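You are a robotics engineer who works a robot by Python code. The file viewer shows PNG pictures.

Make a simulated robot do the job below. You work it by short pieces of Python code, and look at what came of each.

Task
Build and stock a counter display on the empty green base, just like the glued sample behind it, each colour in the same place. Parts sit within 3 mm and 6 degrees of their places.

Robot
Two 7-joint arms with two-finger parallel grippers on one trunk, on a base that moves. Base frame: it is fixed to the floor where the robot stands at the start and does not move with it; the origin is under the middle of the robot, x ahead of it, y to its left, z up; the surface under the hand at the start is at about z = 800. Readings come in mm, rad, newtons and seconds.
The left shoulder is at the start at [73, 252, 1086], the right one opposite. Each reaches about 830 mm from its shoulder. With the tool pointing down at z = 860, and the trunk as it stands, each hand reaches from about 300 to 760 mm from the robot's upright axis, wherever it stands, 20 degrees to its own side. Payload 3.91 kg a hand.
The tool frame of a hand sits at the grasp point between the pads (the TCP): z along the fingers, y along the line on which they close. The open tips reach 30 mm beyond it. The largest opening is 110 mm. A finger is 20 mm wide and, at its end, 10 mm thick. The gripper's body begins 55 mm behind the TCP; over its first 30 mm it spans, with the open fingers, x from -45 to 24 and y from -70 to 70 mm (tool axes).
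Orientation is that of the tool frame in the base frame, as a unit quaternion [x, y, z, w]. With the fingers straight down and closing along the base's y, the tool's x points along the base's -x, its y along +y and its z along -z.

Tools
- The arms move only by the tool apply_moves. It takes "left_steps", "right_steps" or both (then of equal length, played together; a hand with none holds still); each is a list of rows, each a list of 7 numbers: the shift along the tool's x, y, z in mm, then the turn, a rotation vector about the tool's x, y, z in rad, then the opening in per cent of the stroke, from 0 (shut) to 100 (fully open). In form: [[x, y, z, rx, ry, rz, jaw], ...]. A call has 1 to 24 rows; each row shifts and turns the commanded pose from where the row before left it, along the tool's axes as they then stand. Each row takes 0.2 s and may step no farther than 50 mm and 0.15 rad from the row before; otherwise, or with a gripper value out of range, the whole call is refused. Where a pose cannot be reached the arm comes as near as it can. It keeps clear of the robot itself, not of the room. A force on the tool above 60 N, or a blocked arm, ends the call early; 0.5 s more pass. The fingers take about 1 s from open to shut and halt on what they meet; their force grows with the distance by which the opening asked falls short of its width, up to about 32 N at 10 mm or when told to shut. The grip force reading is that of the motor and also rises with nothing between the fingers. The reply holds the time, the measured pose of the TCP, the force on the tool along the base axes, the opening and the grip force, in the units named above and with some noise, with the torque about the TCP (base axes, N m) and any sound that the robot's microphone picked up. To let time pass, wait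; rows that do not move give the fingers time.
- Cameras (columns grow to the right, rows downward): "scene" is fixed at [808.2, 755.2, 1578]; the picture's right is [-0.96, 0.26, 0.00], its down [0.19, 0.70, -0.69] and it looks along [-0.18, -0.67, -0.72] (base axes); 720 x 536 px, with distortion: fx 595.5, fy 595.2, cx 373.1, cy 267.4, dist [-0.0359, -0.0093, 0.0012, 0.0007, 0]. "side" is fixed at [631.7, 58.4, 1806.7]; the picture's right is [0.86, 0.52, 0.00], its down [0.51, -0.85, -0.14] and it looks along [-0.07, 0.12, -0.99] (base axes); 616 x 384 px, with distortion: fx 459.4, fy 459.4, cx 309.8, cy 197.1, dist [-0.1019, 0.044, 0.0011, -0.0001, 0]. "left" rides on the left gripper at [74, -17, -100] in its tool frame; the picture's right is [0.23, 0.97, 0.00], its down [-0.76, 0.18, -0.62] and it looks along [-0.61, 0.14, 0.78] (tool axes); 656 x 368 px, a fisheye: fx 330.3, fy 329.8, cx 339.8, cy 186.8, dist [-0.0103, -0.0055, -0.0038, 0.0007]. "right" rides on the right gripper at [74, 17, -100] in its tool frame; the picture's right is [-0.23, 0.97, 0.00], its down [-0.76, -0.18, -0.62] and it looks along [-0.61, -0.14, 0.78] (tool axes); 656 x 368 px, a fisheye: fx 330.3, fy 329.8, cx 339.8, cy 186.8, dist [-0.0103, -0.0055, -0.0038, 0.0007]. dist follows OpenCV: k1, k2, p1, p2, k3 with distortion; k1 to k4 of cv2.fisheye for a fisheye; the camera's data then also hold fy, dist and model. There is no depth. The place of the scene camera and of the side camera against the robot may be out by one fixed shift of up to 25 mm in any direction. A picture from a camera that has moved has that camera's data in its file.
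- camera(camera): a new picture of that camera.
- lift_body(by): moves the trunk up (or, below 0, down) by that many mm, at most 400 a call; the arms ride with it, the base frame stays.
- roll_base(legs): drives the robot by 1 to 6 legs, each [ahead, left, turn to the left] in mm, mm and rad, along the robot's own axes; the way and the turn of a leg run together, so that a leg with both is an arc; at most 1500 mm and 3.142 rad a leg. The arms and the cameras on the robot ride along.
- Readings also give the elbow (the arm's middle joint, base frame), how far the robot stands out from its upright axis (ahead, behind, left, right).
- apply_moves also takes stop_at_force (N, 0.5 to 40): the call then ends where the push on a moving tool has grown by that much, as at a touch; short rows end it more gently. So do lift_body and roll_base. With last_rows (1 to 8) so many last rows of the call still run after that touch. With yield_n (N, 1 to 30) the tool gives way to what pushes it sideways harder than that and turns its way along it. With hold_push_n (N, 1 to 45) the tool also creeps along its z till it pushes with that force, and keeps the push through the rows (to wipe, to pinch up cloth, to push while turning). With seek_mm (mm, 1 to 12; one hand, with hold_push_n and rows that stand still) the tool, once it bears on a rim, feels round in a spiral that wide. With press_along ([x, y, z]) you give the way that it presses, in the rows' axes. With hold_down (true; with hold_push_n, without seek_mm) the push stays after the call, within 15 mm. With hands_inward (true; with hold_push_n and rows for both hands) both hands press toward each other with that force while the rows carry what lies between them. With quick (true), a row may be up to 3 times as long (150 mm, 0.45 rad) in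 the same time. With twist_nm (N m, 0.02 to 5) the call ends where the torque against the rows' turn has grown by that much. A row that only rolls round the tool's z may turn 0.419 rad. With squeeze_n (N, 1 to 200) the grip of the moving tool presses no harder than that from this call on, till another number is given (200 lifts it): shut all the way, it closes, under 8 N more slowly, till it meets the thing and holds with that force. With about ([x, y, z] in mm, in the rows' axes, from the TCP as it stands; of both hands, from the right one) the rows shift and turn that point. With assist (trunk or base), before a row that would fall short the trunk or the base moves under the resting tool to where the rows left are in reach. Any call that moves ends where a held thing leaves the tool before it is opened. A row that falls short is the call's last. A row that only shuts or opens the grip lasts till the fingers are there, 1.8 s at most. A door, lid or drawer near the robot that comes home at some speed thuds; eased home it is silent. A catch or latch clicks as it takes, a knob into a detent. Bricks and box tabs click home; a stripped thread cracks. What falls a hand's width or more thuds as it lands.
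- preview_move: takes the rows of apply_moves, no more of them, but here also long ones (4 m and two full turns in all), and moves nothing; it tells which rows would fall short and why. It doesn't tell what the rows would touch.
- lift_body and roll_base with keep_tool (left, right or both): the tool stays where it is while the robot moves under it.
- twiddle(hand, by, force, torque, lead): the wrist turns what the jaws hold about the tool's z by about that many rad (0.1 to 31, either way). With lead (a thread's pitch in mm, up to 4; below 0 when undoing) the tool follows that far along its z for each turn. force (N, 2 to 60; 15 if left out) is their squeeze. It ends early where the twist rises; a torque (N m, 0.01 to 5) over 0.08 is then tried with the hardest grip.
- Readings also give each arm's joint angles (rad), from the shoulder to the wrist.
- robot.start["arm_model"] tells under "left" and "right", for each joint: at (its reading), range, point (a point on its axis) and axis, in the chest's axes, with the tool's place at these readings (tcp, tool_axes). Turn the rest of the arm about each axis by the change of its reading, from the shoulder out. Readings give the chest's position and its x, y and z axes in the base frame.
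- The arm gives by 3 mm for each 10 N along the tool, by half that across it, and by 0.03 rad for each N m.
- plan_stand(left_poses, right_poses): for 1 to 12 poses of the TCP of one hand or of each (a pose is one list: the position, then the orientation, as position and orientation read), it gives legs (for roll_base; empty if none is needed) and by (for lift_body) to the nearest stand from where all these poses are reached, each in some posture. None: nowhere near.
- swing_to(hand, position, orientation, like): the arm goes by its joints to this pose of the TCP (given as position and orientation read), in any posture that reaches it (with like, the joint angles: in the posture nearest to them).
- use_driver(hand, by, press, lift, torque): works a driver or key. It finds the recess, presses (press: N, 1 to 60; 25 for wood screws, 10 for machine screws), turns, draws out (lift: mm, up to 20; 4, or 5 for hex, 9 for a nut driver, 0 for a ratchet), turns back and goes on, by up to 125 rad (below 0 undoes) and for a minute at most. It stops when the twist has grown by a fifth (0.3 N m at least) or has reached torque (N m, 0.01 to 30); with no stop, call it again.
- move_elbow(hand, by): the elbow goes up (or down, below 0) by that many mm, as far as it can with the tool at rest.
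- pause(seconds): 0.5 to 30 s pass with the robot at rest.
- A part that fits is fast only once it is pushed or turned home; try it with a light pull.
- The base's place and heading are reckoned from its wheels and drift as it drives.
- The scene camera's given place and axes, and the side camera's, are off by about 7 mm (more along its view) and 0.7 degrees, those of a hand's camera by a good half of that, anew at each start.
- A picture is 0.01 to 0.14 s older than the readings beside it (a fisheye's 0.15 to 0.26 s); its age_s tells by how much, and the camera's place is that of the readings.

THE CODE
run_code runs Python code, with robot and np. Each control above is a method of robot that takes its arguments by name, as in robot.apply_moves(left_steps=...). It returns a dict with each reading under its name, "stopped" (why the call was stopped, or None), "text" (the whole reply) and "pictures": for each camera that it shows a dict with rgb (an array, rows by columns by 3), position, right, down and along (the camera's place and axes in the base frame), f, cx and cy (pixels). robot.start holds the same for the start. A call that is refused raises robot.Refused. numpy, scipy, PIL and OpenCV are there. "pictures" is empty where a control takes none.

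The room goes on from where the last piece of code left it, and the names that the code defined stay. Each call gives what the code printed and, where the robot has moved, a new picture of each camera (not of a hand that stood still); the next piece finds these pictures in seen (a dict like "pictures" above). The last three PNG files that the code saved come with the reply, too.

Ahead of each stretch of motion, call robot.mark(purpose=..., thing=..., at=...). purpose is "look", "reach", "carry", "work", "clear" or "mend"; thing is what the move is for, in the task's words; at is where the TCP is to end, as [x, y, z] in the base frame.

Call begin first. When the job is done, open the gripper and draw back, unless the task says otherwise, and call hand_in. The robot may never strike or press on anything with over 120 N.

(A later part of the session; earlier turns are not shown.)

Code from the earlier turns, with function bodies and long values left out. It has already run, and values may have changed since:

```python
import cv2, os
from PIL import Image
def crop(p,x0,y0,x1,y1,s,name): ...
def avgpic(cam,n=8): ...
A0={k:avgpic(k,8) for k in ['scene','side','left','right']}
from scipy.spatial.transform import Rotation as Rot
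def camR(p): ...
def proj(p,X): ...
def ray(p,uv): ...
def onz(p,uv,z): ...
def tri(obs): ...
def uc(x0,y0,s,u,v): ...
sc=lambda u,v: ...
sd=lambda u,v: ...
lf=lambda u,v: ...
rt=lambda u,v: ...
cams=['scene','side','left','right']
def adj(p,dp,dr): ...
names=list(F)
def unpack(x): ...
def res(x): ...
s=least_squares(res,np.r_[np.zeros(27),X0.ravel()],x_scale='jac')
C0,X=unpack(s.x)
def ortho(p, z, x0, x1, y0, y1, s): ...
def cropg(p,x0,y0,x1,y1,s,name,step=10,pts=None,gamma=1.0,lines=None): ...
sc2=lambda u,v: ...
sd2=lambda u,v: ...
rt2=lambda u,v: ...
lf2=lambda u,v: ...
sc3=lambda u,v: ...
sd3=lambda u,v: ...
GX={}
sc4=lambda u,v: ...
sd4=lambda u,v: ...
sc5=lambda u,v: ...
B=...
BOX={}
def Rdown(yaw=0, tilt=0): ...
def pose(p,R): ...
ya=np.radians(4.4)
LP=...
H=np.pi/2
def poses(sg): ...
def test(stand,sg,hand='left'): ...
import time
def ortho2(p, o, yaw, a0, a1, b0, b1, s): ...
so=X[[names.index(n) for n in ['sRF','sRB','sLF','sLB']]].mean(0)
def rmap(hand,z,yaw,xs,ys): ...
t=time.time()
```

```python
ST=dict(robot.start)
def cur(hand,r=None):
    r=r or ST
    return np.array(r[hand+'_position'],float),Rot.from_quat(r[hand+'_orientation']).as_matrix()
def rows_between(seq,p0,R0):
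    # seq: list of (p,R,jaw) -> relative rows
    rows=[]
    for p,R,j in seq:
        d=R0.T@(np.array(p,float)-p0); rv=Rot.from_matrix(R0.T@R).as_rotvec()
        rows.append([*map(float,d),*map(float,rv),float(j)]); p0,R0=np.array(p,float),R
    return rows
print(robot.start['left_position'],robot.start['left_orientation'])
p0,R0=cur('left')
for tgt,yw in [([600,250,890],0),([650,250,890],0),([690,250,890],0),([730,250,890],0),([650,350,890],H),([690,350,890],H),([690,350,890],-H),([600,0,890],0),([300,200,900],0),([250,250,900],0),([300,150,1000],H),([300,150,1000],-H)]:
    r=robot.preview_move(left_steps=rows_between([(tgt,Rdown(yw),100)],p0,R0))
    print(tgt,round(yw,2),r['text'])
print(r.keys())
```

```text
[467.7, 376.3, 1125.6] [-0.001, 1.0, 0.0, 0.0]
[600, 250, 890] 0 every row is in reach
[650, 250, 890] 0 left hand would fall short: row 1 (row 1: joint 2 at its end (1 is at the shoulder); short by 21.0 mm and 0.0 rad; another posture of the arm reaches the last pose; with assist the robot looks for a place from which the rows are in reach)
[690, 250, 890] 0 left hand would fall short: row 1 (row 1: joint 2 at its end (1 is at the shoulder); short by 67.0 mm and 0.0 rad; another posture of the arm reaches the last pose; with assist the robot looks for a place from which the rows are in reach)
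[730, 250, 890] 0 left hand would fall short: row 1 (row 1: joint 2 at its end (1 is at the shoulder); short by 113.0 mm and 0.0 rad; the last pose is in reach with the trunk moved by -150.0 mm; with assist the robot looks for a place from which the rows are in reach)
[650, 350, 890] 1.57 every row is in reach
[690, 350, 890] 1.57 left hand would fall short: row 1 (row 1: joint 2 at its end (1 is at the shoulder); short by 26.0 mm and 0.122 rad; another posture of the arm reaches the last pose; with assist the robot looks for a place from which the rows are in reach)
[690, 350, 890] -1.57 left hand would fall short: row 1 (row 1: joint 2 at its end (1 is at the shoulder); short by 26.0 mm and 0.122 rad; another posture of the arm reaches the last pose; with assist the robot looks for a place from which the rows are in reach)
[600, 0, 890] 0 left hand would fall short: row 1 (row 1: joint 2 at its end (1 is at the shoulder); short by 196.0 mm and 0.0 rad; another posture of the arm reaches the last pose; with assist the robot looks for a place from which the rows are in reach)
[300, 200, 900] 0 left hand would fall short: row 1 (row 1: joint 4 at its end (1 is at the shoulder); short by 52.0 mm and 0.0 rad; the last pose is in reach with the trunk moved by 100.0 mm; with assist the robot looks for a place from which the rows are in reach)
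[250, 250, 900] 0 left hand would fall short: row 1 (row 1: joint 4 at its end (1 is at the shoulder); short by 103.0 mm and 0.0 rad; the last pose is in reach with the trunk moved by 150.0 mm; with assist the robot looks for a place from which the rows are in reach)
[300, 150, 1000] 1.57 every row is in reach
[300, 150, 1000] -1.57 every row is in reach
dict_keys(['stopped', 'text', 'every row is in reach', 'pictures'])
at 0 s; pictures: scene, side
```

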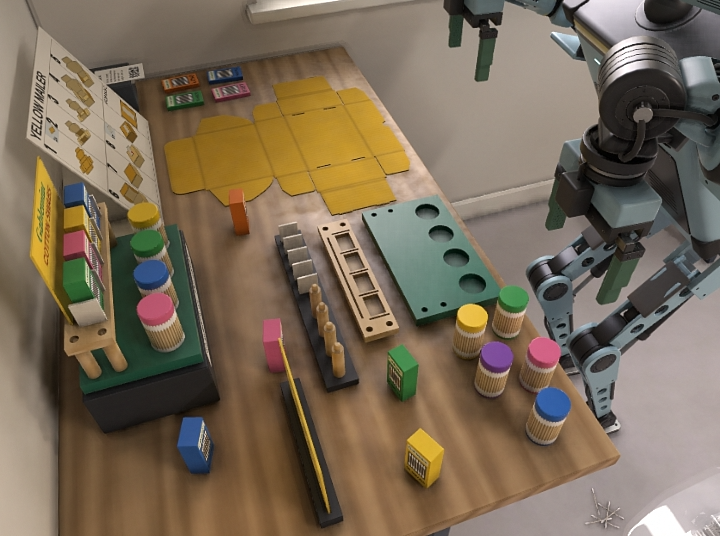

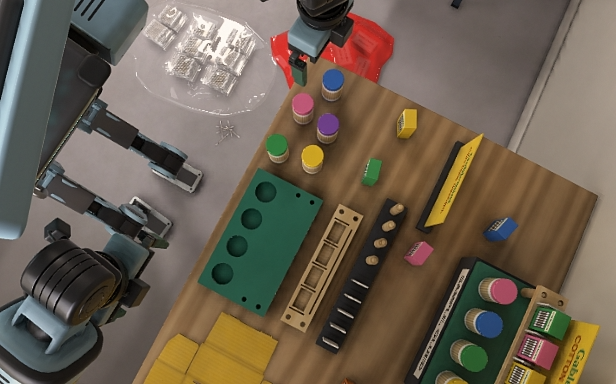

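```python
AM=robot.start['arm_model']
CH_p=np.array(robot.start['chest position']); CH_R=np.array(robot.start['chest axes']).T
def rodr(a,t):
    a=a/np.linalg.norm(a);K=np.array([[0,-a[2],a[1]],[a[2],0,-a[0]],[-a[1],a[0],0]]);return np.eye(3)+np.sin(t)*K+(1-np.cos(t))*K@K
def fk(hand,q,chp=None,chR=None,full=False):
    m=AM[hand]; R=CH_R.copy() if chR is None else chR.copy(); t=CH_p.copy() if chp is None else np.array(chp,float)
    pts=[];axs=[]
    for i in range(7):
        a=np.array(m['axis'][i]);c=np.array(m['point'][i])
        pts.append(R@c+t);axs.append(R@a)
        Ri=rodr(a,q[i]-m['at'][i]); t=t+R@(c-Ri@c); R=R@Ri
    p=R@np.array(m['tcp'])+t; Rt=R@np.array(m['tool_axes']).T
    return (p,Rt,np.array(pts),np.array(axs)) if full else (p,Rt)
for h in ['left','right']: print(fk(h,robot.start[h+'_joint angles'],full=True)[:3])
LIM=np.array(AM['left']['range'])
def ik(hand,p,R,q0,iters=100,chp=None,chR=None,center=0.0):
    q=np.array(q0,float)
    for it in range(iters):
        pp,RR,pts,axs=fk(hand,q,chp,chR,True)
        e=np.r_[(p-pp)/300,Rot.from_matrix(R@RR.T).as_rotvec()]
        J=np.vstack([np.cross(axs,pp-pts).T/300,axs.T])
        Jp=J.T@np.linalg.inv(J@J.T+1e-4*np.eye(6)); dq=Jp@e
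        if center:
            mid=LIM.mean(1);hw=(LIM[:,1]-LIM[:,0])/2
            dq+=(np.eye(7)-Jp@J)@(-center*((q-mid)/hw)**5/hw)
        n=np.abs(dq).max()
        q=np.clip(q+dq*min(1,.3/max(n,1e-9)),LIM[:,0],LIM[:,1])
        if n<1e-4: break
    pp,RR,pts,axs=fk(hand,q,chp,chR,True)
    err=np.linalg.norm(p-pp)+300*np.linalg.norm(Rot.from_matrix(R@RR.T).as_rotvec())
    return q,err,pts[3]
rng=np.random.default_rng(0)
for tgt in ([550,250,950],[400,-50,900]):
    sols=[]
    for i in range(25):
        q,e,el=ik('left',np.array(tgt,float),Rdown(0),rng.uniform(LIM[:,0],LIM[:,1]),200,center=.3)
        if e<2 and not any(np.abs(q-s_).max()<.15 for s_ in sols): sols.append(q); print(tgt,q,el,np.min(np.minimum(q-LIM[:,0],LIM[:,1]-q)).round(2))
```

```text
(array([ 468.14,  378.27, 1126.33]), array([[-1., -0.,  0.],
       [-0.,  1.,  0.],
       [-0.,  0., -1.]]), array([[  73.69,  182.5 , 1086.78],
       [  73.69,  252.5 , 1086.78],
       [ 100.16,  331.63, 1141.6 ],
       [ 189.28,  504.13, 1273.84],
       [ 285.71,  479.11, 1298.92],
       [ 467.83,  378.28, 1316.37],
       [ 467.87,  378.27, 1261.35]]))
(array([ 425.39,  -78.49, 1134.47]), array([[-1.,  0., -0.],
       [ 0.,  1., -0.],
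       [ 0., -0., -1.]]), array([[  73.69, -181.5 , 1086.78],
       [  73.69, -251.5 , 1086.78],
       [ 163.08, -288.42, 1111.67],
       [ 378.16, -349.08, 1183.97],
       [ 412.04, -266.89, 1235.62],
       [ 425.45,  -78.29, 1324.46],
       [ 425.47,  -78.35, 1269.53]]))
[550, 250, 950] [-0.6   2.42  1.1   1.65 -1.25  1.38 -2.32] [ 321.74  452.17 1188.15] 0.15
[550, 250, 950] [ 2.27  0.78 -1.65  1.65 -1.45  1.6  -2.27] [ 328.67  464.77 1126.87] 0.41
[550, 250, 950] [-0.6   2.42  1.11  1.65  1.88 -1.39  0.82] [ 322.06  452.9  1185.9 ] 0.15
[550, 250, 950] [ 2.25  0.78 -1.62  1.65  1.68 -1.62  0.87] [ 329.22  464.88 1122.51] 0.39
[400, -50, 900] [ 2.21  0.1  -1.66  1.8   1.65 -1.47  1.69] [ 406.42  257.27 1117.59] 0.51
[400, -50, 900] [ 2.24  0.1  -1.69  1.8  -1.47  1.44 -1.46] [ 405.44  256.41 1126.88] 0.5
at 0 s; pictures: none, as the robot has not moved
```

```python
ds=[]
for q4 in np.linspace(LIM[3,0],LIM[3,1],30):
    q=np.array(AM['left']['at']);q[3]=q4;pp,RR,pts,ax=fk('left',q,full=True);ds.append(np.linalg.norm(pts[5]-pts[1]))
print(np.round(ds))
def toolpts(hand,T,r=None):
    p,R=cur(hand,r); return p+np.array(T,float)@R.T
def padlines(w):
    return [[(-10,s_*w/2,-30),(-10,s_*w/2,30),(10,s_*w/2,30),(10,s_*w/2,-30)] for s_ in(1,-1)]+[[(-10,s_*w/2,30),(-10,s_*(w/2+10),30),(10,s_*(w/2+10),30),(10,s_*w/2,30)] for s_ in(1,-1)]
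L=[toolpts('left',l) for l in padlines(110)]
a=cropg(C0['left'],90,85,250,265,4,None,lines=L,gamma=.7); b=cropg(C0['left'],420,135,580,315,4,None,lines=L,gamma=.7)
Image.fromarray(np.hstack([a,b])).save('a.png')
L=[toolpts('right',l) for l in padlines(110)]
a=cropg(C0['right'],120,135,280,315,4,None,lines=L,gamma=.7); b=cropg(C0['right'],430,85,590,265,4,None,lines=L,gamma=.7)
Image.fromarray(np.hstack([a,b])).save('b.png')
L=[toolpts('left',l) for l in padlines(110)]+[toolpts('right',l) for l in padlines(110)]
a=cropg(C0['scene'],530,160,660,320,5,None,lines=L,gamma=.7); b=cropg(C0['scene'],410,0,540,160,5,None,lines=L,gamma=.7)
Image.fromarray(np.hstack([a,b])).save('c.png')
```

```text
[641. 642. 643. 642. 640. 637. 632. 627. 620. 613. 604. 594. 583. 571. 557. 543. 528. 512. 495. 477. 458. 438. 418. 397. 375. 352. 329. 305. 281. 256.]
at 0 s; pictures: a.png, b.png, c.png
```

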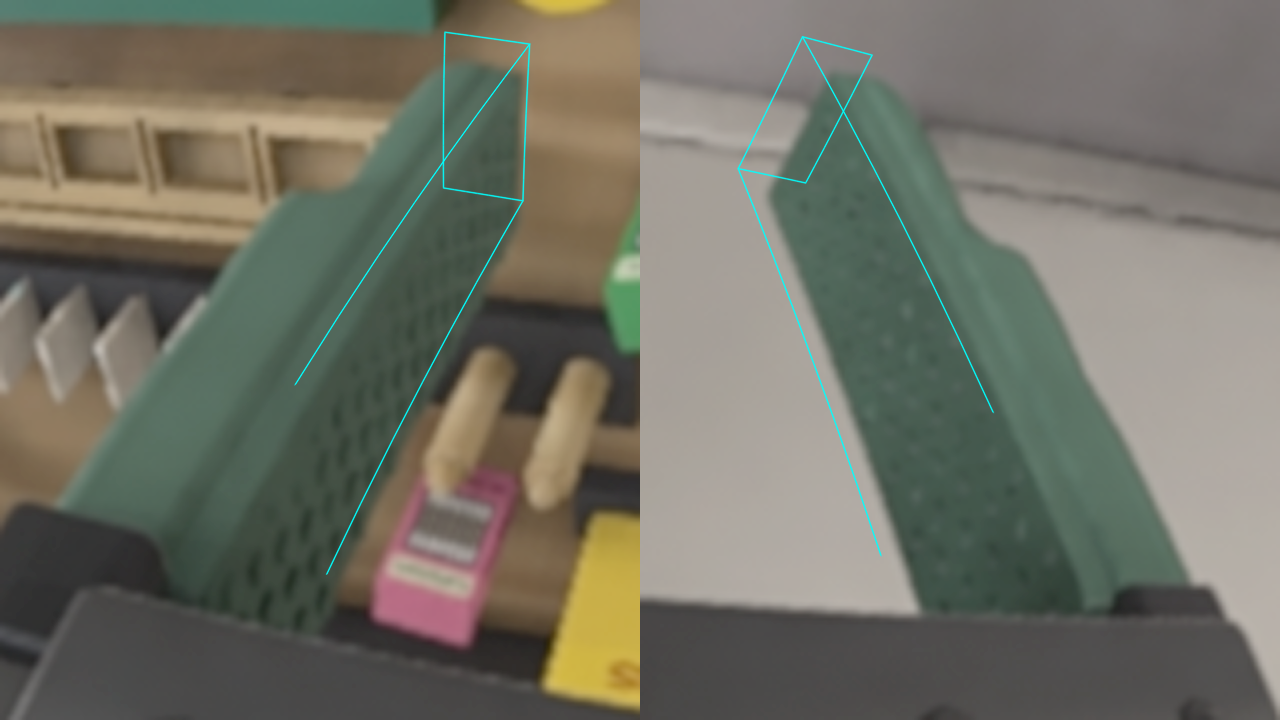

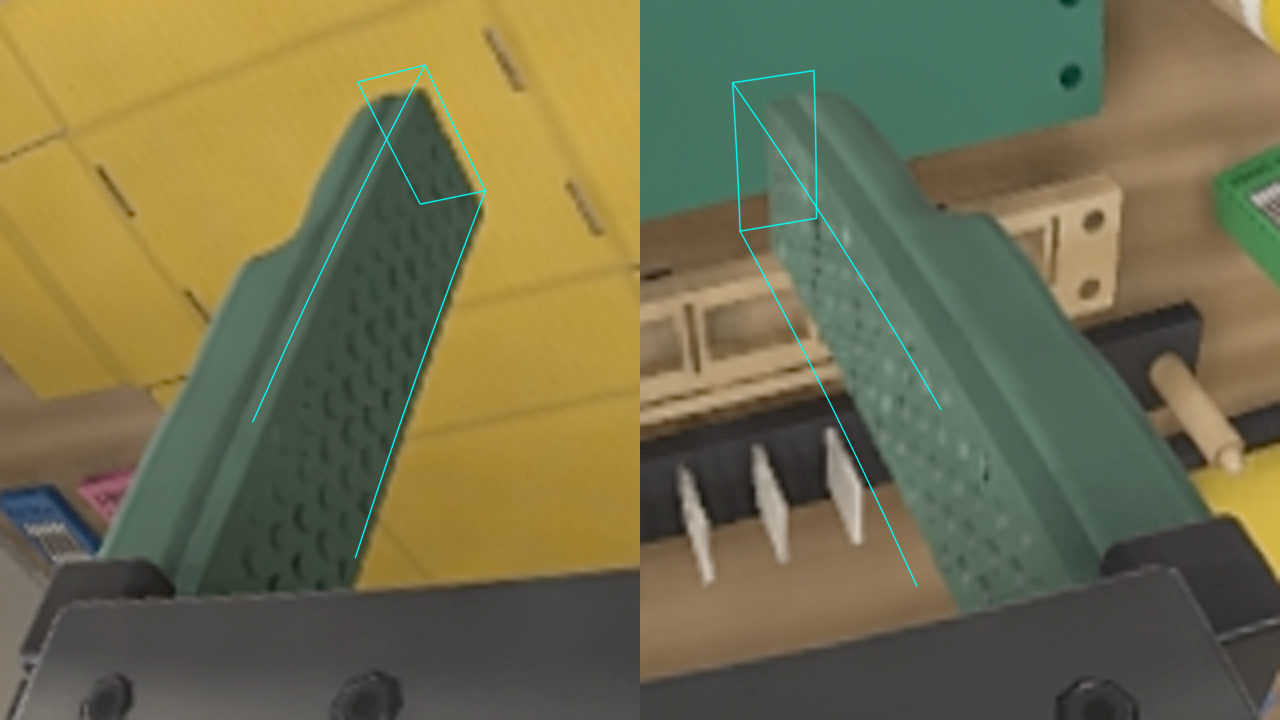

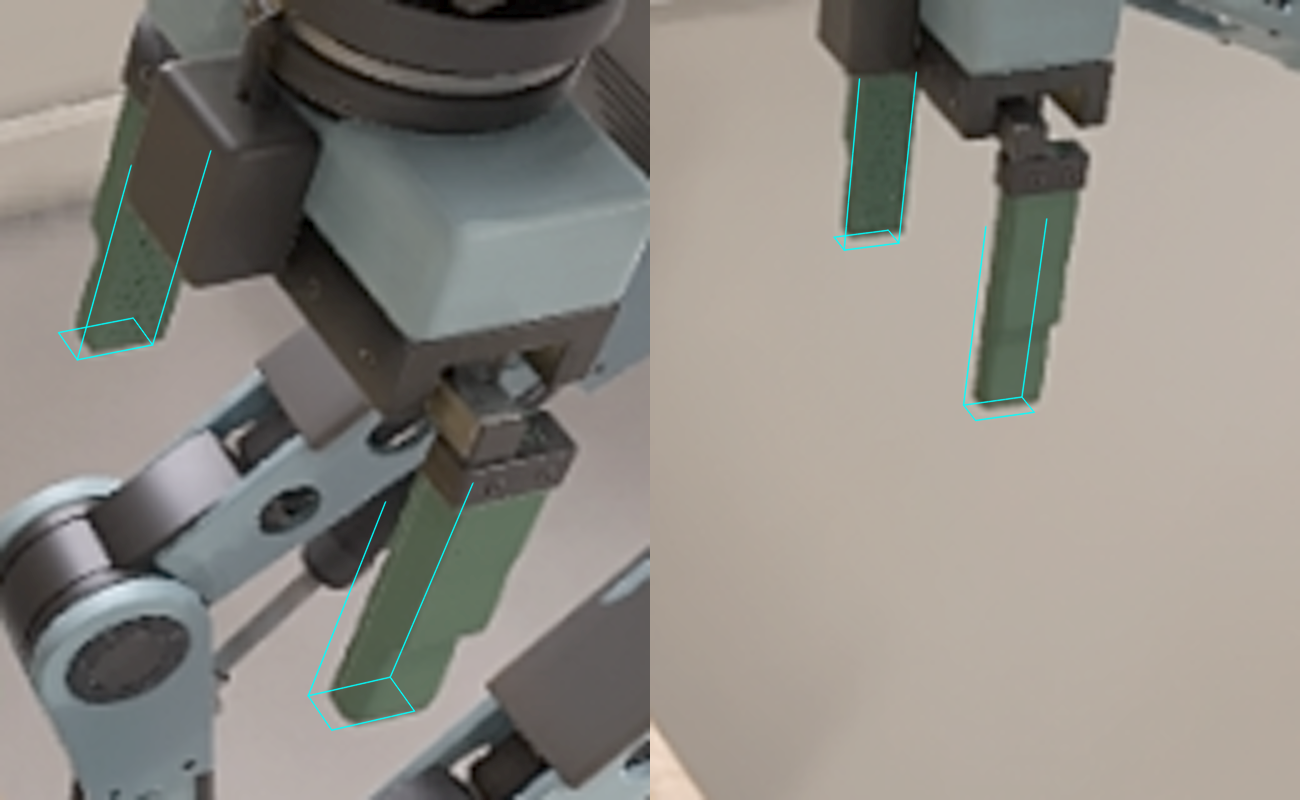

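```python
tgt=np.array([528.,262,1010]); Rt=Rdown(ya)
qL=np.array(robot.start['left_joint angles'])
qT,e,el=ik('left',tgt,Rt,[2.25,.78,-1.62,1.65,1.68,-1.62,.87],300,center=.3); print(qT,e,el)
for t in np.linspace(0,1,9):
    q=qL+(qT-qL)*t; p,R,pts,ax=fk('left',q,full=True); print(round(t,2),p,R[:,2],pts[3])
# postures over the job
for stand,keys in [((172,0),['post3','post0','hLF','hRF','shelf','shelfP','div0','slot0','slot4','boxg','boxy','boxp','pock3']),((272,40),['boxb','pock0','sign','signP']),((77,0),['tubG','tubP','tubB','tubY','w0','w3'])]:
    for sg in (1,-1):
        D=poses(sg)
        for k in keys:
            p,yw=D[k]
            if sg==-1 and abs(yw)<.5: continue
            q,e,el=ik('left',np.array(p,float)-[*stand,0],Rdown(yw),qT,300,center=.3)
            print(stand,sg,k,q,round(e,1),el+[*stand,0],np.min(np.minimum(q-LIM[:,0],LIM[:,1]-q)).round(2))
```

```text
[ 2.38  0.83 -1.6   1.7   1.77 -1.71  0.96] 0.003357932017683694 [ 312.37  477.31 1151.35]
0.0 [ 468.14  378.27 1126.33] [ 0.  0. -1.] [ 189.28  504.13 1273.84]
0.12 [ 434.23  467.56 1120.62] [ 0.06 -0.06 -1.  ] [ 127.67  541.73 1245.22]
0.25 [ 406.88  518.89 1083.78] [ 0.09 -0.17 -0.98] [  90.56  568.56 1193.96]
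0.38 [ 402.81  527.15 1032.07] [ 0.1  -0.3  -0.95] [  85.45  583.04 1134.49]
0.5 [423.42 496.17 986.95] [ 0.07 -0.4  -0.91] [ 112.04  584.44 1083.19]
0.62 [457.32 437.53 963.15] [ 0.01 -0.44 -0.9 ] [ 162.31  573.07 1054.31]
0.75 [489.95 367.73 963.16] [-0.05 -0.39 -0.92] [ 222.65  550.1  1056.44]
0.88 [513.17 304.35 980.74] [-0.07 -0.24 -0.97] [ 277.35  517.42 1090.78]
1.0 [ 528.  262. 1010.] [ 0. -0. -1.] [ 312.37  477.31 1151.35]
(172, 0) 1 post3 [ 2.11  0.8  -1.61  1.62  1.57 -1.54  0.89] 0.0 [ 498.26  471.33 1086.02] 0.47
(172, 0) 1 post0 [ 2.13  0.52 -1.64  1.52  1.59 -1.51  1.08] 0.0 [ 549.98  390.55 1091.89] 0.49
(172, 0) 1 hLF [ 2.15  0.89 -1.63  2.37  1.57 -1.53  1.56] 0.0 [ 479.51  491.1  1095.48] 0.14
(172, 0) 1 hRF [ 2.2   0.07 -1.66  1.82  1.64 -1.46  1.82] 0.0 [ 578.73  246.11 1113.76] 0.47
(172, 0) 1 shelf [ 2.04  0.46 -1.63  1.78  1.49 -1.49  2.97] 0.0 [ 556.46  373.04 1062.84] 0.03
(172, 0) 1 shelfP [ 2.73  0.3  -2.15  2.11  1.97 -1.    3.  ] 46.5 [ 519.14  327.1  1263.81] 0.0
(172, 0) 1 div0 [ 2.07 -0.03 -1.61  1.02  1.56 -1.52  1.13] 0.0 [ 577.06  211.57 1072.61] 0.37
(172, 0) 1 slot0 [ 2.38  0.14 -1.56  1.81  1.84 -1.56  1.74] 0.0 [ 567.25  269.54 1176.17] 0.45
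(172, 0) 1 slot4 [ 2.37  0.8  -1.53  2.25  1.85 -1.63  1.54] 0.0 [ 490.38  470.32 1152.79] 0.26
(172, 0) 1 boxg [ 2.07  1.08 -1.55  1.97  1.55 -1.57  2.75] 0.0 [ 430.23  531.05 1081.  ] 0.25
(172, 0) 1 boxy [ 1.98  1.27 -1.44  1.76  1.54 -1.59  2.55] 0.0 [ 371.93  561.68 1074.53] 0.42
(172, 0) 1 boxp [ 2.11  0.47 -1.6   1.12  1.59 -1.54  2.09] 0.0 [ 556.32  375.75 1086.56] 0.46
(172, 0) 1 pock3 [ 2.67  0.7  -1.71  2.16  2.05 -1.53  3.  ] 19.7 [ 480.47  442.88 1229.3 ] 0.0
(172, 0) -1 shelf [ 2.07  0.46 -1.68  1.78  1.52 -1.46 -0.17] 0.0 [ 557.36  372.29 1072.96] 0.55
(172, 0) -1 shelfP [ 2.24  0.46 -1.64  2.11  1.67 -1.5   0.15] 0.0 [ 554.95  372.88 1126.13] 0.41
(172, 0) -1 boxg [ 2.08  1.08 -1.56  1.97  1.55 -1.56 -0.39] 0.0 [ 430.22  531.07 1081.78] 0.44
(172, 0) -1 boxy [ 1.99  1.27 -1.44  1.76  1.54 -1.59 -0.59] 0.0 [ 371.91  561.71 1075.11] 0.42
(172, 0) -1 boxp [ 2.11  0.47 -1.6   1.12  1.58 -1.55 -1.05] 0.0 [ 556.32  375.75 1086.37] 0.46
(172, 0) -1 pock3 [ 2.45  0.7  -1.47  2.16  1.97 -1.69  0.  ] 0.0 [ 502.82  443.62 1181.83] 0.32
(272, 40) 1 boxb [ 2.09  0.53 -1.55  0.9   1.55 -1.57  1.72] 0.0 [ 648.55  433.66 1081.2 ] 0.44
(272, 40) 1 pock0 [ 2.97  0.02 -1.87  1.99  2.45 -1.07  3.  ] 92.4 [ 569.95  271.38 1333.64] 0.0
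(272, 40) 1 sign [ 2.21  0.99 -1.59  1.71  1.63 -1.63  2.37] 0.0 [ 552.53  554.19 1107.02] 0.38
(272, 40) 1 signP [ 2.97  0.31 -1.8   2.09  2.38 -1.27  3.  ] 68.3 [ 563.46  367.33 1328.97] 0.0
(272, 40) -1 boxb [ 2.09  0.53 -1.55  0.9   1.55 -1.57 -1.42] 0.0 [ 648.57  433.62 1081.28] 0.44
(272, 40) -1 pock0 [ 2.47  0.06 -1.4   1.98  1.98 -1.59  0.46] 0.0 [ 655.59  281.39 1211.36] 0.41
(272, 40) -1 sign [ 2.2   0.99 -1.58  1.71  1.63 -1.63 -0.78] 0.0 [ 552.62  554.21 1105.95] 0.38
(272, 40) -1 signP [ 2.52  0.31 -1.33  2.09  2.09 -1.68  0.36] 0.0 [ 641.95  366.   1222.83] 0.33
(77, 0) 1 tubG [ 2.1   1.09 -1.57  2.37  1.56 -1.57  1.28] 0.0 [ 330.36  534.26 1084.72] 0.14
(77, 0) 1 tubP [ 1.89  1.4  -1.35  2.31  1.55 -1.6   0.9 ] 0.0 [ 234.6   575.75 1074.89] 0.2
(77, 0) 1 tubB [ 1.73  1.5  -1.19  2.1   1.55 -1.59  0.6 ] 0.0 [ 203.97  582.27 1077.67] 0.41
(77, 0) 1 tubY [ 2.11  1.03 -1.58  2.09  1.57 -1.56  1.07] 0.0 [ 349.24  521.3  1086.54] 0.42
(77, 0) 1 w0 [ 2.22  0.14 -1.66  1.8   1.66 -1.48  1.73] 0.0 [ 482.78  268.46 1120.62] 0.53
(77, 0) 1 w3 [ 2.2   0.76 -1.64  2.23  1.62 -1.52  1.55] 0.0 [ 412.36  459.27 1107.98] 0.28
at 0 s; pictures: none, as the robot has not moved
```

```python
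from scipy.spatial.transform import Slerp
LOG=[]
def upd(r,tag=''):
    global ST
    ST=dict(r); LOG.append((tag,{k:v for k,v in r.items() if k!='pictures'})); return r
def brief(r,hand='left'):
    p,R=cur(hand,r); e=Rot.from_matrix(R@Rdown(0).T).as_euler('xyz')
    extra=[l for l in r['text'].split('\n') if not any(l.startswith(k) for k in ('time','left_','right_','trunk','robot x','stands','chest'))]
    print(f"t={r['time']} p={p} rpy={np.degrees(e)} F={r[hand+'_wrist_force']} M={r[hand+'_moment']} w={r[hand+'_grip_width']} g={r[hand+'_grasp_force']} stop={r['stopped']}",extra)
def smooth_path(p0,R0,j0,wps,vmax=44,wmax=.135,acc=16,v_end=6,rad=40):
    """wps: list of (p,R,jaw). Corner-rounded polyline, eased; returns list of (p,R,jaw)."""
    Ps=[np.array(p0,float)]+[np.array(w[0],float) for w in wps]; Rs=[R0]+[w[1] for w in wps]; Js=[j0]+[w[2] for w in wps]
    n=len(wps); seg=[np.linalg.norm(Ps[i+1]-Ps[i]) for i in range(n)]
    sl=Slerp(np.arange(n+1),Rot.from_matrix(np.array(Rs)))
    u=np.linspace(0,n,400*n+1); Q=np.array([np.interp(u,np.arange(n+1),np.array(Ps)[:,k]) for k in range(3)]).T
    for i in range(1,n):
        r_=rad[i-1] if hasattr(rad,'__len__') else rad
        a=min(r_/max(seg[i-1],1e-6),.5 if i>1 else .95);b=min(r_/max(seg[i],1e-6),.5 if i<n-1 else .95)
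        m=(u>=i-a)&(u<=i+b); t=np.where(u[m]<i,(u[m]-(i-a))/max(a,1e-9)/2,.5+(u[m]-i)/max(b,1e-9)/2)[:,None]
        A_=Ps[i]+(Ps[i-1]-Ps[i])*a;B_=Ps[i]+(Ps[i+1]-Ps[i])*b
        Q[m]=(1-t)**2*A_+2*t*(1-t)*Ps[i]+t*t*B_
    RR=sl(u); dr=(RR[:-1].inv()*RR[1:]).magnitude()
    ds=np.maximum(np.linalg.norm(np.diff(Q,axis=0),axis=1),dr*vmax/wmax)+1e-9; s=np.r_[0,np.cumsum(ds)]; L=s[-1]
    v=np.minimum(vmax,np.minimum(np.sqrt(6**2+2*acc*s),np.sqrt(v_end**2+2*acc*(L-s)))); tt=np.r_[0,np.cumsum(ds/((v[1:]+v[:-1])/2))]
    N=max(1,int(np.ceil(tt[-1]))); uu=np.interp(np.linspace(0,tt[-1],N+1)[1:],tt,u); uu=np.clip(uu,0,n)
    return [(np.array([np.interp(x,u,Q[:,k]) for k in range(3)]),sl(x).as_matrix(),float(np.interp(x,np.arange(n+1),Js))) for x in uu]
JAW={'left':100.,'right':100.}
p0,R0=cur('right')
tg=np.array([335.,-345,1090]); Rr=Rdown(np.radians(45),np.radians(12))
rows=rows_between(smooth_path(p0,R0,100,[(tg,Rr,100)]),p0,R0); print(len(rows),robot.preview_move(right_steps=rows)['text'])
robot.mark(purpose='clear',thing='right hand, out of the way of the display',at=tg.tolist())
r=upd(robot.apply_moves(right_steps=rows),'park'); brief(r,'right'); print(r['text'])
tgt=np.array([535.,262,1040])
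qT,e,el=ik('left',tgt,Rdown(ya),qT,300,center=.3)
robot.mark(purpose='reach',thing='post',at=tgt.tolist())
r=upd(robot.swing_to(hand='left',position=tgt.tolist(),orientation=Rot.from_matrix(Rdown(ya)).as_quat().tolist(),like=qT.tolist()),'swing'); brief(r); print(r['text'])
```

```text
9 every row is in reach
t=2.2 p=[ 334.5 -346.5 1090.8] rpy=[ -0.24 -12.21  45.21] F=[0.0, -0.4, 0.1] M=[0.01, 0.0, -0.01] w=110.1 g=0.0 stop=None ["right joints allow a turn about the tool's z of: [5.934, 0.0]"]
time: 2.2
left_position: [467.5, 376.2, 1125.8]
left_orientation: [-0.001, 1.0, 0.0, 0.001]
left_wrist_force: [-0.1, 0.2, 0.3]
left_moment: [0.01, 0.0, -0.01]
left_grip_width: 110.1
left_grasp_force: 0.0
left_joint angles: [0.086, 2.227, 0.721, 1.674, 2.169, -1.655, 0.506]
left_elbow: [187.5, 504.3, 1270.1]
right_position: [334.5, -346.5, 1090.8]
right_orientation: [-0.382, 0.918, 0.039, 0.099]
right_wrist_force: [0.0, -0.4, 0.1]
right_moment: [0.01, 0.0, -0.01]
right_grip_width: 110.1
right_grasp_force: 0.0
right_joint angles: [2.386, 1.438, -1.136, 2.274, -1.08, 1.857, -2.964]
right_elbow: [138.5, -576.8, 1115.6]
right joints allow a turn about the tool's z of: [5.934, 0.0]
trunk travel left (down, up): [-350.0, 164.0]
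robot x, y, heading: [1.2, -0.9, 0.003]
stands out: [518.0, 306.0, 583.0, 649.0]
chest position: [56.5, 0.4, 1096.5]
chest axes: [[0.8592, 0.0001, -0.5116], [0.0, 1.0, 0.0001], [0.5116, -0.0001, 0.8592]]
t=8.0 p=[ 534.9  262.  1040.7] rpy=[-0.35 -0.1   4.59] F=[-1.0, -0.2, 0.1] M=[0.01, -0.01, 0.0] w=110.1 g=0.0 stop=None []
time: 8.0
left_position: [534.9, 262.0, 1040.7]
left_orientation: [-0.04, 0.999, -0.003, 0.001]
left_wrist_force: [-1.0, -0.2, 0.1]
left_moment: [0.01, -0.01, 0.0]
left_grip_width: 110.1
left_grasp_force: 0.0
left_joint angles: [2.388, 0.798, -1.534, 1.625, 1.784, -1.791, 0.934]
left_elbow: [318.2, 469.3, 1154.2]
right_position: [334.9, -346.0, 1090.9]
right_orientation: [-0.381, 0.919, 0.038, 0.097]
right_wrist_force: [-0.6, 0.2, 0.6]
right_moment: [0.01, 0.02, 0.03]
right_grip_width: 110.1
right_grasp_force: 0.0
right_joint angles: [2.398, 1.435, -1.145, 2.272, -1.08, 1.861, -2.96]
right_elbow: [138.8, -579.0, 1118.8]
trunk travel left (down, up): [-350.0, 164.0]
robot x, y, heading: [1.2, -0.9, 0.003]
stands out: [587.0, 307.0, 538.0, 648.0]
chest position: [55.7, -0.3, 1095.2]
chest axes: [[0.8586, 0.0, -0.5126], [0.0, 1.0, -0.0001], [0.5126, 0.0001, 0.8586]]
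at 8 s; pictures: scene, right, left, side
```

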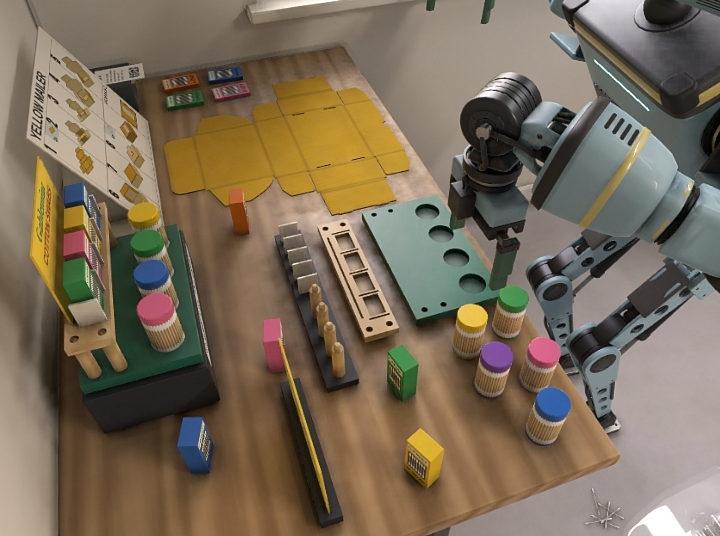

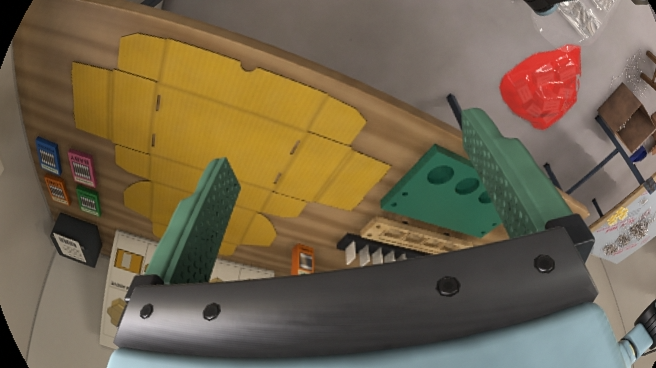

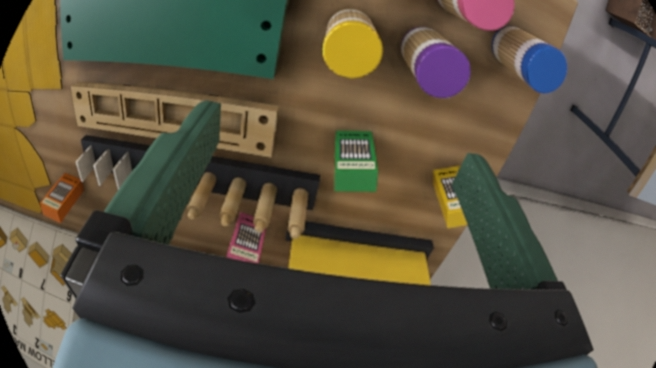

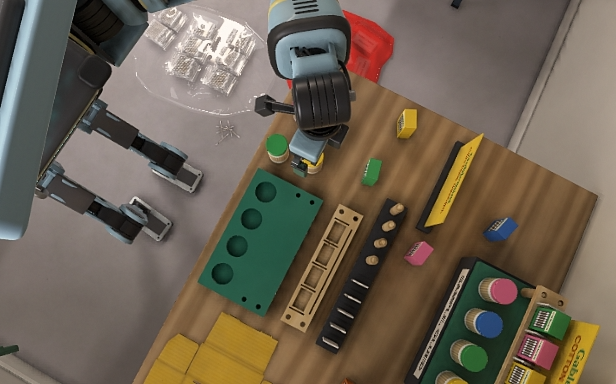

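```python
from scipy.ndimage import map_coordinates, gaussian_filter1d
r=robot.camera(camera='left'); print(r.keys(), r['text'])
A1={k:avgpic(k,6) for k in cams}
def mount(pic,r,hand):
    p,R=cur(hand,r); return R.T@(pic['position']-p), Rot.from_matrix(R.T@camR(pic).T).as_rotvec()
for hand in['left','right']:
    for pic,r in[(A0[hand],robot.start),(A1[hand],ST)]:
        a,b=mount(pic,r,hand); print(hand,a,np.degrees(b))
print(seen['left']['position'],A1['left']['position'],seen['left']['along']*1000,A1['left']['along']*1000)
for k in ['scene','side']: print(k,np.abs(A1[k]['rgbf']-A0[k]['rgbf'])[200:380,300:400].mean())
cropg(A1['left'],40,0,400,270,3.5,'a.png');
```

```text
dict_keys(['stopped', 'text', 'taken', 'pictures']) taken
left [  74.33  -16.05 -100.5 ] [-32.47 -25.83  73.82]
left [ 72.23 -17.77 -99.82] [-32.59 -25.73  73.87]
right [  74.2   17.7 -100.3] [-27.36 -34.41  98.88]
right [  72.58   17.08 -100.28] [-27.46 -34.54  98.69]
[ 464.1  239.1 1140.5] [ 464.1  239.1 1140.5] [ 595.3  186.  -781.7] [ 595.3  186.  -781.7]
scene 5.782607
side 2.3579798
at 8 s; pictures: a.png
```

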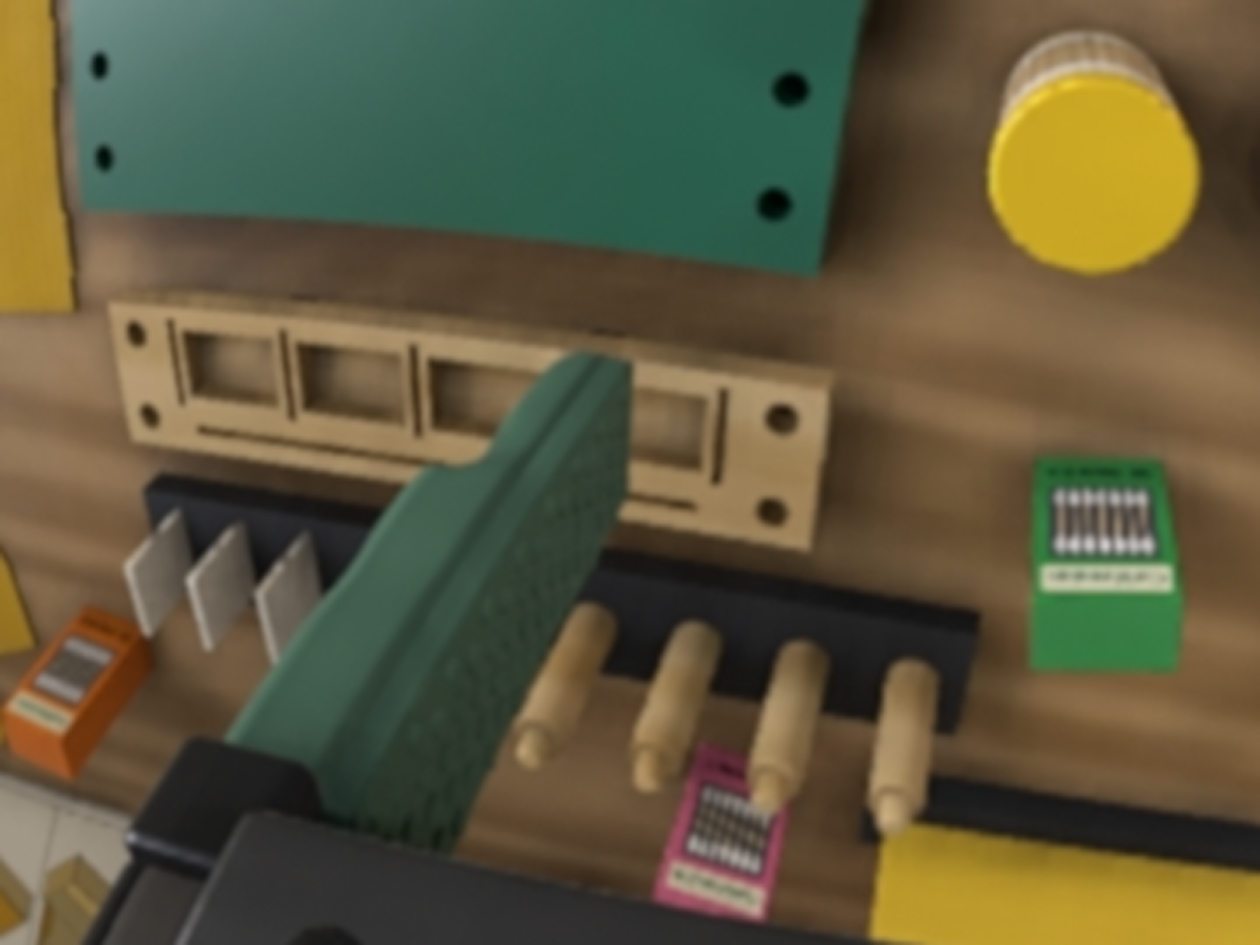

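```python
r=upd(robot.pause(seconds=.5),'pause'); print(r['text'])
for hand in['left','right']:
    pic=robot.camera(camera=hand)['pictures'][hand]
    a,b=mount(pic,r,hand); print(hand,pic['position'],a,np.degrees(b),np.abs(pic['rgb']-A1[hand]['rgbf']).mean())
```

```text
time: 8.5
left_position: [535.0, 262.0, 1040.5]
left_orientation: [-0.04, 0.999, -0.003, 0.001]
left_wrist_force: [0.3, -0.3, 0.5]
left_mean force: [0.04, 0.16, 0.19]
left_moment: [-0.01, 0.0, -0.03]
left_grip_width: 110.1
left_grasp_force: 0.1
left_joint angles: [2.388, 0.798, -1.532, 1.627, 1.784, -1.791, 0.934]
left_elbow: [317.5, 470.0, 1156.5]
right_position: [334.9, -346.0, 1090.6]
right_orientation: [-0.381, 0.919, 0.038, 0.096]
right_wrist_force: [-1.1, -0.8, -0.3]
right_mean force: [0.33, 0.28, 0.19]
right_moment: [-0.03, 0.01, 0.01]
right_grip_width: 110.1
right_grasp_force: 0.1
right_joint angles: [2.398, 1.435, -1.147, 2.272, -1.08, 1.859, -2.96]
right_elbow: [138.8, -579.0, 1118.8]
trunk travel left (down, up): [-350.0, 164.0]
robot x, y, heading: [1.2, -0.9, 0.003]
stands out: [587.0, 307.0, 538.0, 648.0]
chest position: [55.7, -0.4, 1095.2]
chest axes: [[0.8586, 0.0, -0.5126], [0.0, 1.0, 0.0], [0.5126, 0.0, 0.8586]]
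left [ 464.1  239.2 1140.4] [ 72.32 -17.67 -99.92] [-32.57 -25.79  73.86] 3.3154562
right [ 257.8 -398.7 1173.7] [  72.75   17.   -100.23] [-27.53 -34.62  98.66] 1.9258672
at 8 s; pictures: scene, side
```

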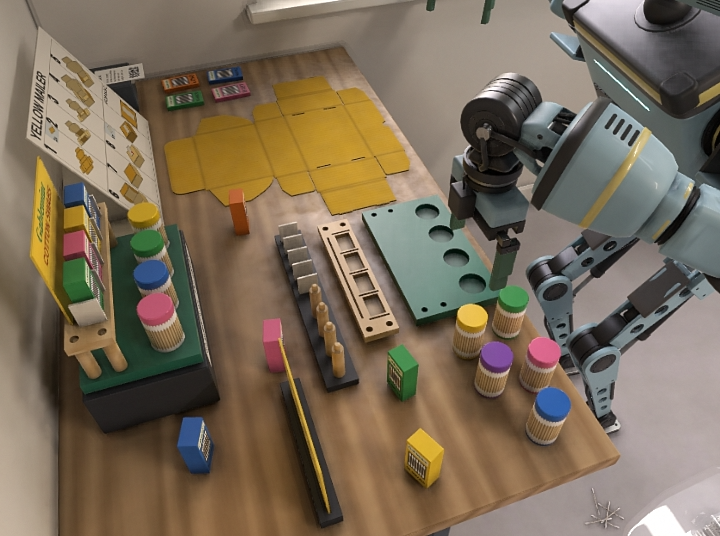

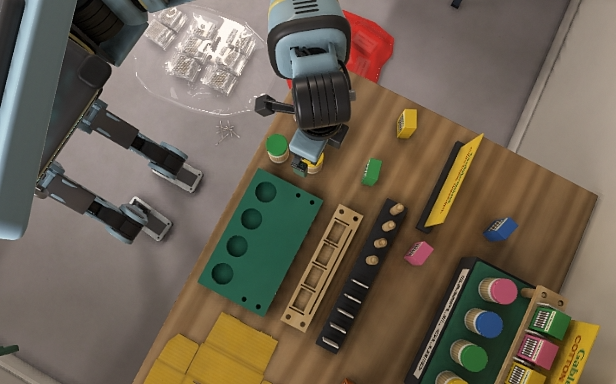

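```python
def samp(img,uv):
    uv=np.asarray(uv); sh=uv.shape[:-1]; c=[uv[...,1].ravel(),uv[...,0].ravel()]
    if img.ndim==2: return map_coordinates(img,c,order=3,mode='nearest',prefilter=False).reshape(sh)
    return np.stack([map_coordinates(img[...,k],c,order=3,mode='nearest',prefilter=False).reshape(sh) for k in range(img.shape[2])],-1)
def pimg(p): return p['rgbf'] if 'rgbf' in p else p['rgb'].astype(np.float32)
def circ(p,X,r,search=None,iters=3,n=36):
    """centre of a dark round hole in the level plane through X; returns uv, radius, rms(mm), contrast"""
    X=np.array(X,float); img=pimg(p).mean(2); th=np.arange(n)*2*np.pi/n; d=np.c_[np.cos(th),np.sin(th),0*th]
    if search:
        g=np.arange(-search,search+.1,.5); best=None
        O=np.array([[a,b,0] for a in g for b in g])
        ins=samp(img,proj(p,((X+O)[:,None]+d[None]*r*.7).reshape(-1,3))).reshape(len(O),-1)
        out=samp(img,proj(p,((X+O)[:,None]+d[None]*r*1.35).reshape(-1,3))).reshape(len(O),-1)
        X=X+O[np.argmax(np.sqrt(np.clip(out-ins,0,None)).mean(1))]
    w=min(4.,r*.7)
    for it in range(iters):
        rr=np.linspace(r-w,r+w,41)
        pr=samp(img,proj(p,(X+d[:,None]*rr[None,:,None]).reshape(-1,3))).reshape(n,-1)
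        g=np.clip(np.gradient(pr,axis=1),0,None); g2=np.clip(g-.5*g.max(1,keepdims=True),0,None)+1e-9
        re=(g2*rr).sum(1)/g2.sum(1)
        A=np.c_[d[:,:2],np.ones(n)]; wt=np.ones(n)
        for k in range(4):
            sol=np.linalg.lstsq(A*wt[:,None],re*wt,rcond=None)[0]; e=re-A@sol; wt=1/np.sqrt(1+(e/.4)**2)
        X[:2]+=sol[:2]
    return proj(p,X)[0],sol[2],e.std(),np.min(pr[:,-8:].mean(1)-pr[:,:8].mean(1))
def gmask(cam,uv,w=110):
    """True where a hand camera's pixel is free of the gripper (open)"""
    u,v=uv
    if cam=='right': u=679.6-u
    if not(6<v<362 and 6<uv[0]<650): return False
    if np.hypot(uv[0]-339.8,uv[1]-186.8)>330: return False
    if v>np.interp(u,[60,115,240,420,560],[205,226,255,274,280]): return False
    return True
PT={k:X[names.index(k)].copy() for k in names if k[0]!='t'}
RAD={k:(24 if k[0]=='w' else 5.5) for k in PT}
DC={'scene':(s.x[:3]+s.x[3:6],s.x[6:9]),'side':(s.x[:3]+s.x[9:12],s.x[12:15]),'left':(s.x[15:18],s.x[18:21]),'right':(s.x[21:24],s.x[24:27])}
VIEWS=[]
def addview(cam,pic,r,stand=0):
    v=dict(cam=cam,pic=pic,stand=stand,obs={},r={k:x for k,x in r.items() if k!='pictures'}); VIEWS.append(v); return v
vis0={'scene':list(PT),'side':list(PT),'left':['hRF','hRB','hLF','hLB','sRF','sRB','w0','w1'],'right':list(PT)}
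for c in cams:
    v=addview(c,A0[c],robot.start)
    for k in vis0[c]:
        uv,rad,rms,con=circ(C0[c],PT[k],RAD[k],search=2); v['obs'][k]=uv; print(c,k,uv-proj(C0[c],PT[k])[0],round(rad,2),round(rms,2),round(con))
for c,ks in [('left',['hRF','hRB','hLF','hLB','sRF','sRB','sLF','sLB']),('right',['hRF','hRB','hLF','hLB','w0','w1','sRF','sRB'])]:
    v=addview(c,A1[c],ST); pc=adj(A1[c],*DC[c])
    for k in ks:
        uv,rad,rms,con=circ(pc,PT[k],RAD[k],search=7); v['obs'][k]=uv; print(c,k,uv-proj(pc,PT[k])[0],round(rad,2),round(rms,2),round(con))
```

```text
scene hRF [-0.02 -0.17] 4.52 0.16 124
scene hRB [-0.02 -0.17] 4.87 0.14 138
scene hLF [-0.11  0.17] 4.76 0.11 99
scene hLB [-0.07  0.04] 4.9 0.14 99
scene sRF [-0.09 -0.19] 4.91 0.14 149
scene sRB [-0.12 -0.11] 5.01 0.2 154
scene sLF [-0.15  0.19] 5.2 0.13 125
scene sLB [-0.14  0.15] 5.18 0.11 133
scene w0 [-0.17 -0.07] 23.02 0.26 11
scene w1 [-0.25  0.14] 23.17 0.32 6
scene w2 [-0.19  0.14] 23.14 0.21 11
scene w3 [-0.26  0.23] 23.12 0.2 12
side hRF [-0.15 -0.  ] 4.88 0.21 58
side hRB [-0.11  0.02] 5.0 0.13 59
side hLF [-0.09 -0.06] 4.66 0.13 55
side hLB [-0.21  0.06] 4.65 0.14 57
side sRF [-0.06  0.04] 5.27 0.17 75
side sRB [-0.02  0.05] 5.3 0.09 75
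side sLF [-0.    0.08] 5.11 0.18 89
side sLB [-0.14  0.13] 5.1 0.14 101
side w0 [-0.17  0.01] 23.06 0.39 23
side w1 [0.06 0.07] 22.91 0.29 25
side w2 [-0.07 -0.02] 23.0 0.19 28
side w3 [-0.03 -0.06] 23.05 0.24 26
left hRF [-0.13 -0.07] 4.11 0.05 58
left hRB [-0.06  0.05] 4.04 0.06 50
left hLF [-0.26 -0.14] 4.49 0.07 54
left hLB [-0.23 -0.16] 4.42 0.09 52
left sRF [-0.02 -0.11] 4.33 0.08 63
left sRB [ 0.1  -0.16] 4.5 0.05 63
left w0 [-0.07  0.23] 22.64 0.22 3
left w1 [-0.12  0.4 ] 22.68 0.23 6
right hRF [ 0.15 -0.05] 4.85 0.13 53
right hRB [-0.07 -0.17] 4.79 0.14 50
right hLF [0.18 0.11] 4.91 0.13 40
right hLB [0.06 0.09] 4.96 0.07 37
right sRF [-0.05  0.03] 4.91 0.26 61
right sRB [0.09 0.07] 5.18 0.32 62
right sLF [0.12 0.1 ] 5.18 0.13 67
right sLB [0.09 0.21] 5.34 0.16 63
right w0 [-0.04  0.13] 23.03 0.29 17
right w1 [0.09 0.32] 23.02 0.34 21
right w2 [0.11 0.19] 23.1 0.14 24
right w3 [0.19 0.2 ] 23.13 0.16 26
left hRF [-0.14  4.67] 4.24 0.14 83
left hRB [0.13 4.47] 4.31 0.04 69
left hLF [-1.64  3.83] 4.72 0.09 60
left hLB [-1.35  3.53] 4.67 0.1 55
left sRF [0.68 4.05] 4.71 0.08 84
left sRB [1.   3.81] 4.7 0.09 81
left sLF [-0.59  3.21] 4.99 0.06 82
left sLB [-0.39  2.83] 4.93 0.13 86
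right hRF [2.27 0.98] 4.89 0.34 31
right hRB [2.37 0.98] 4.95 0.5 24
right hLF [2.38 1.11] 5.24 0.48 18
right hLB [2.15 1.21] 4.65 0.77 18
right w0 [2.36 1.09] 23.39 0.27 21
right w1 [2.3  1.31] 23.3 0.33 17
right sRF [1.22 0.99] 4.33 0.56 42
right sRB [1.92 0.74] 4.84 0.37 46
at 8 s; pictures: none, as the robot has not moved
```

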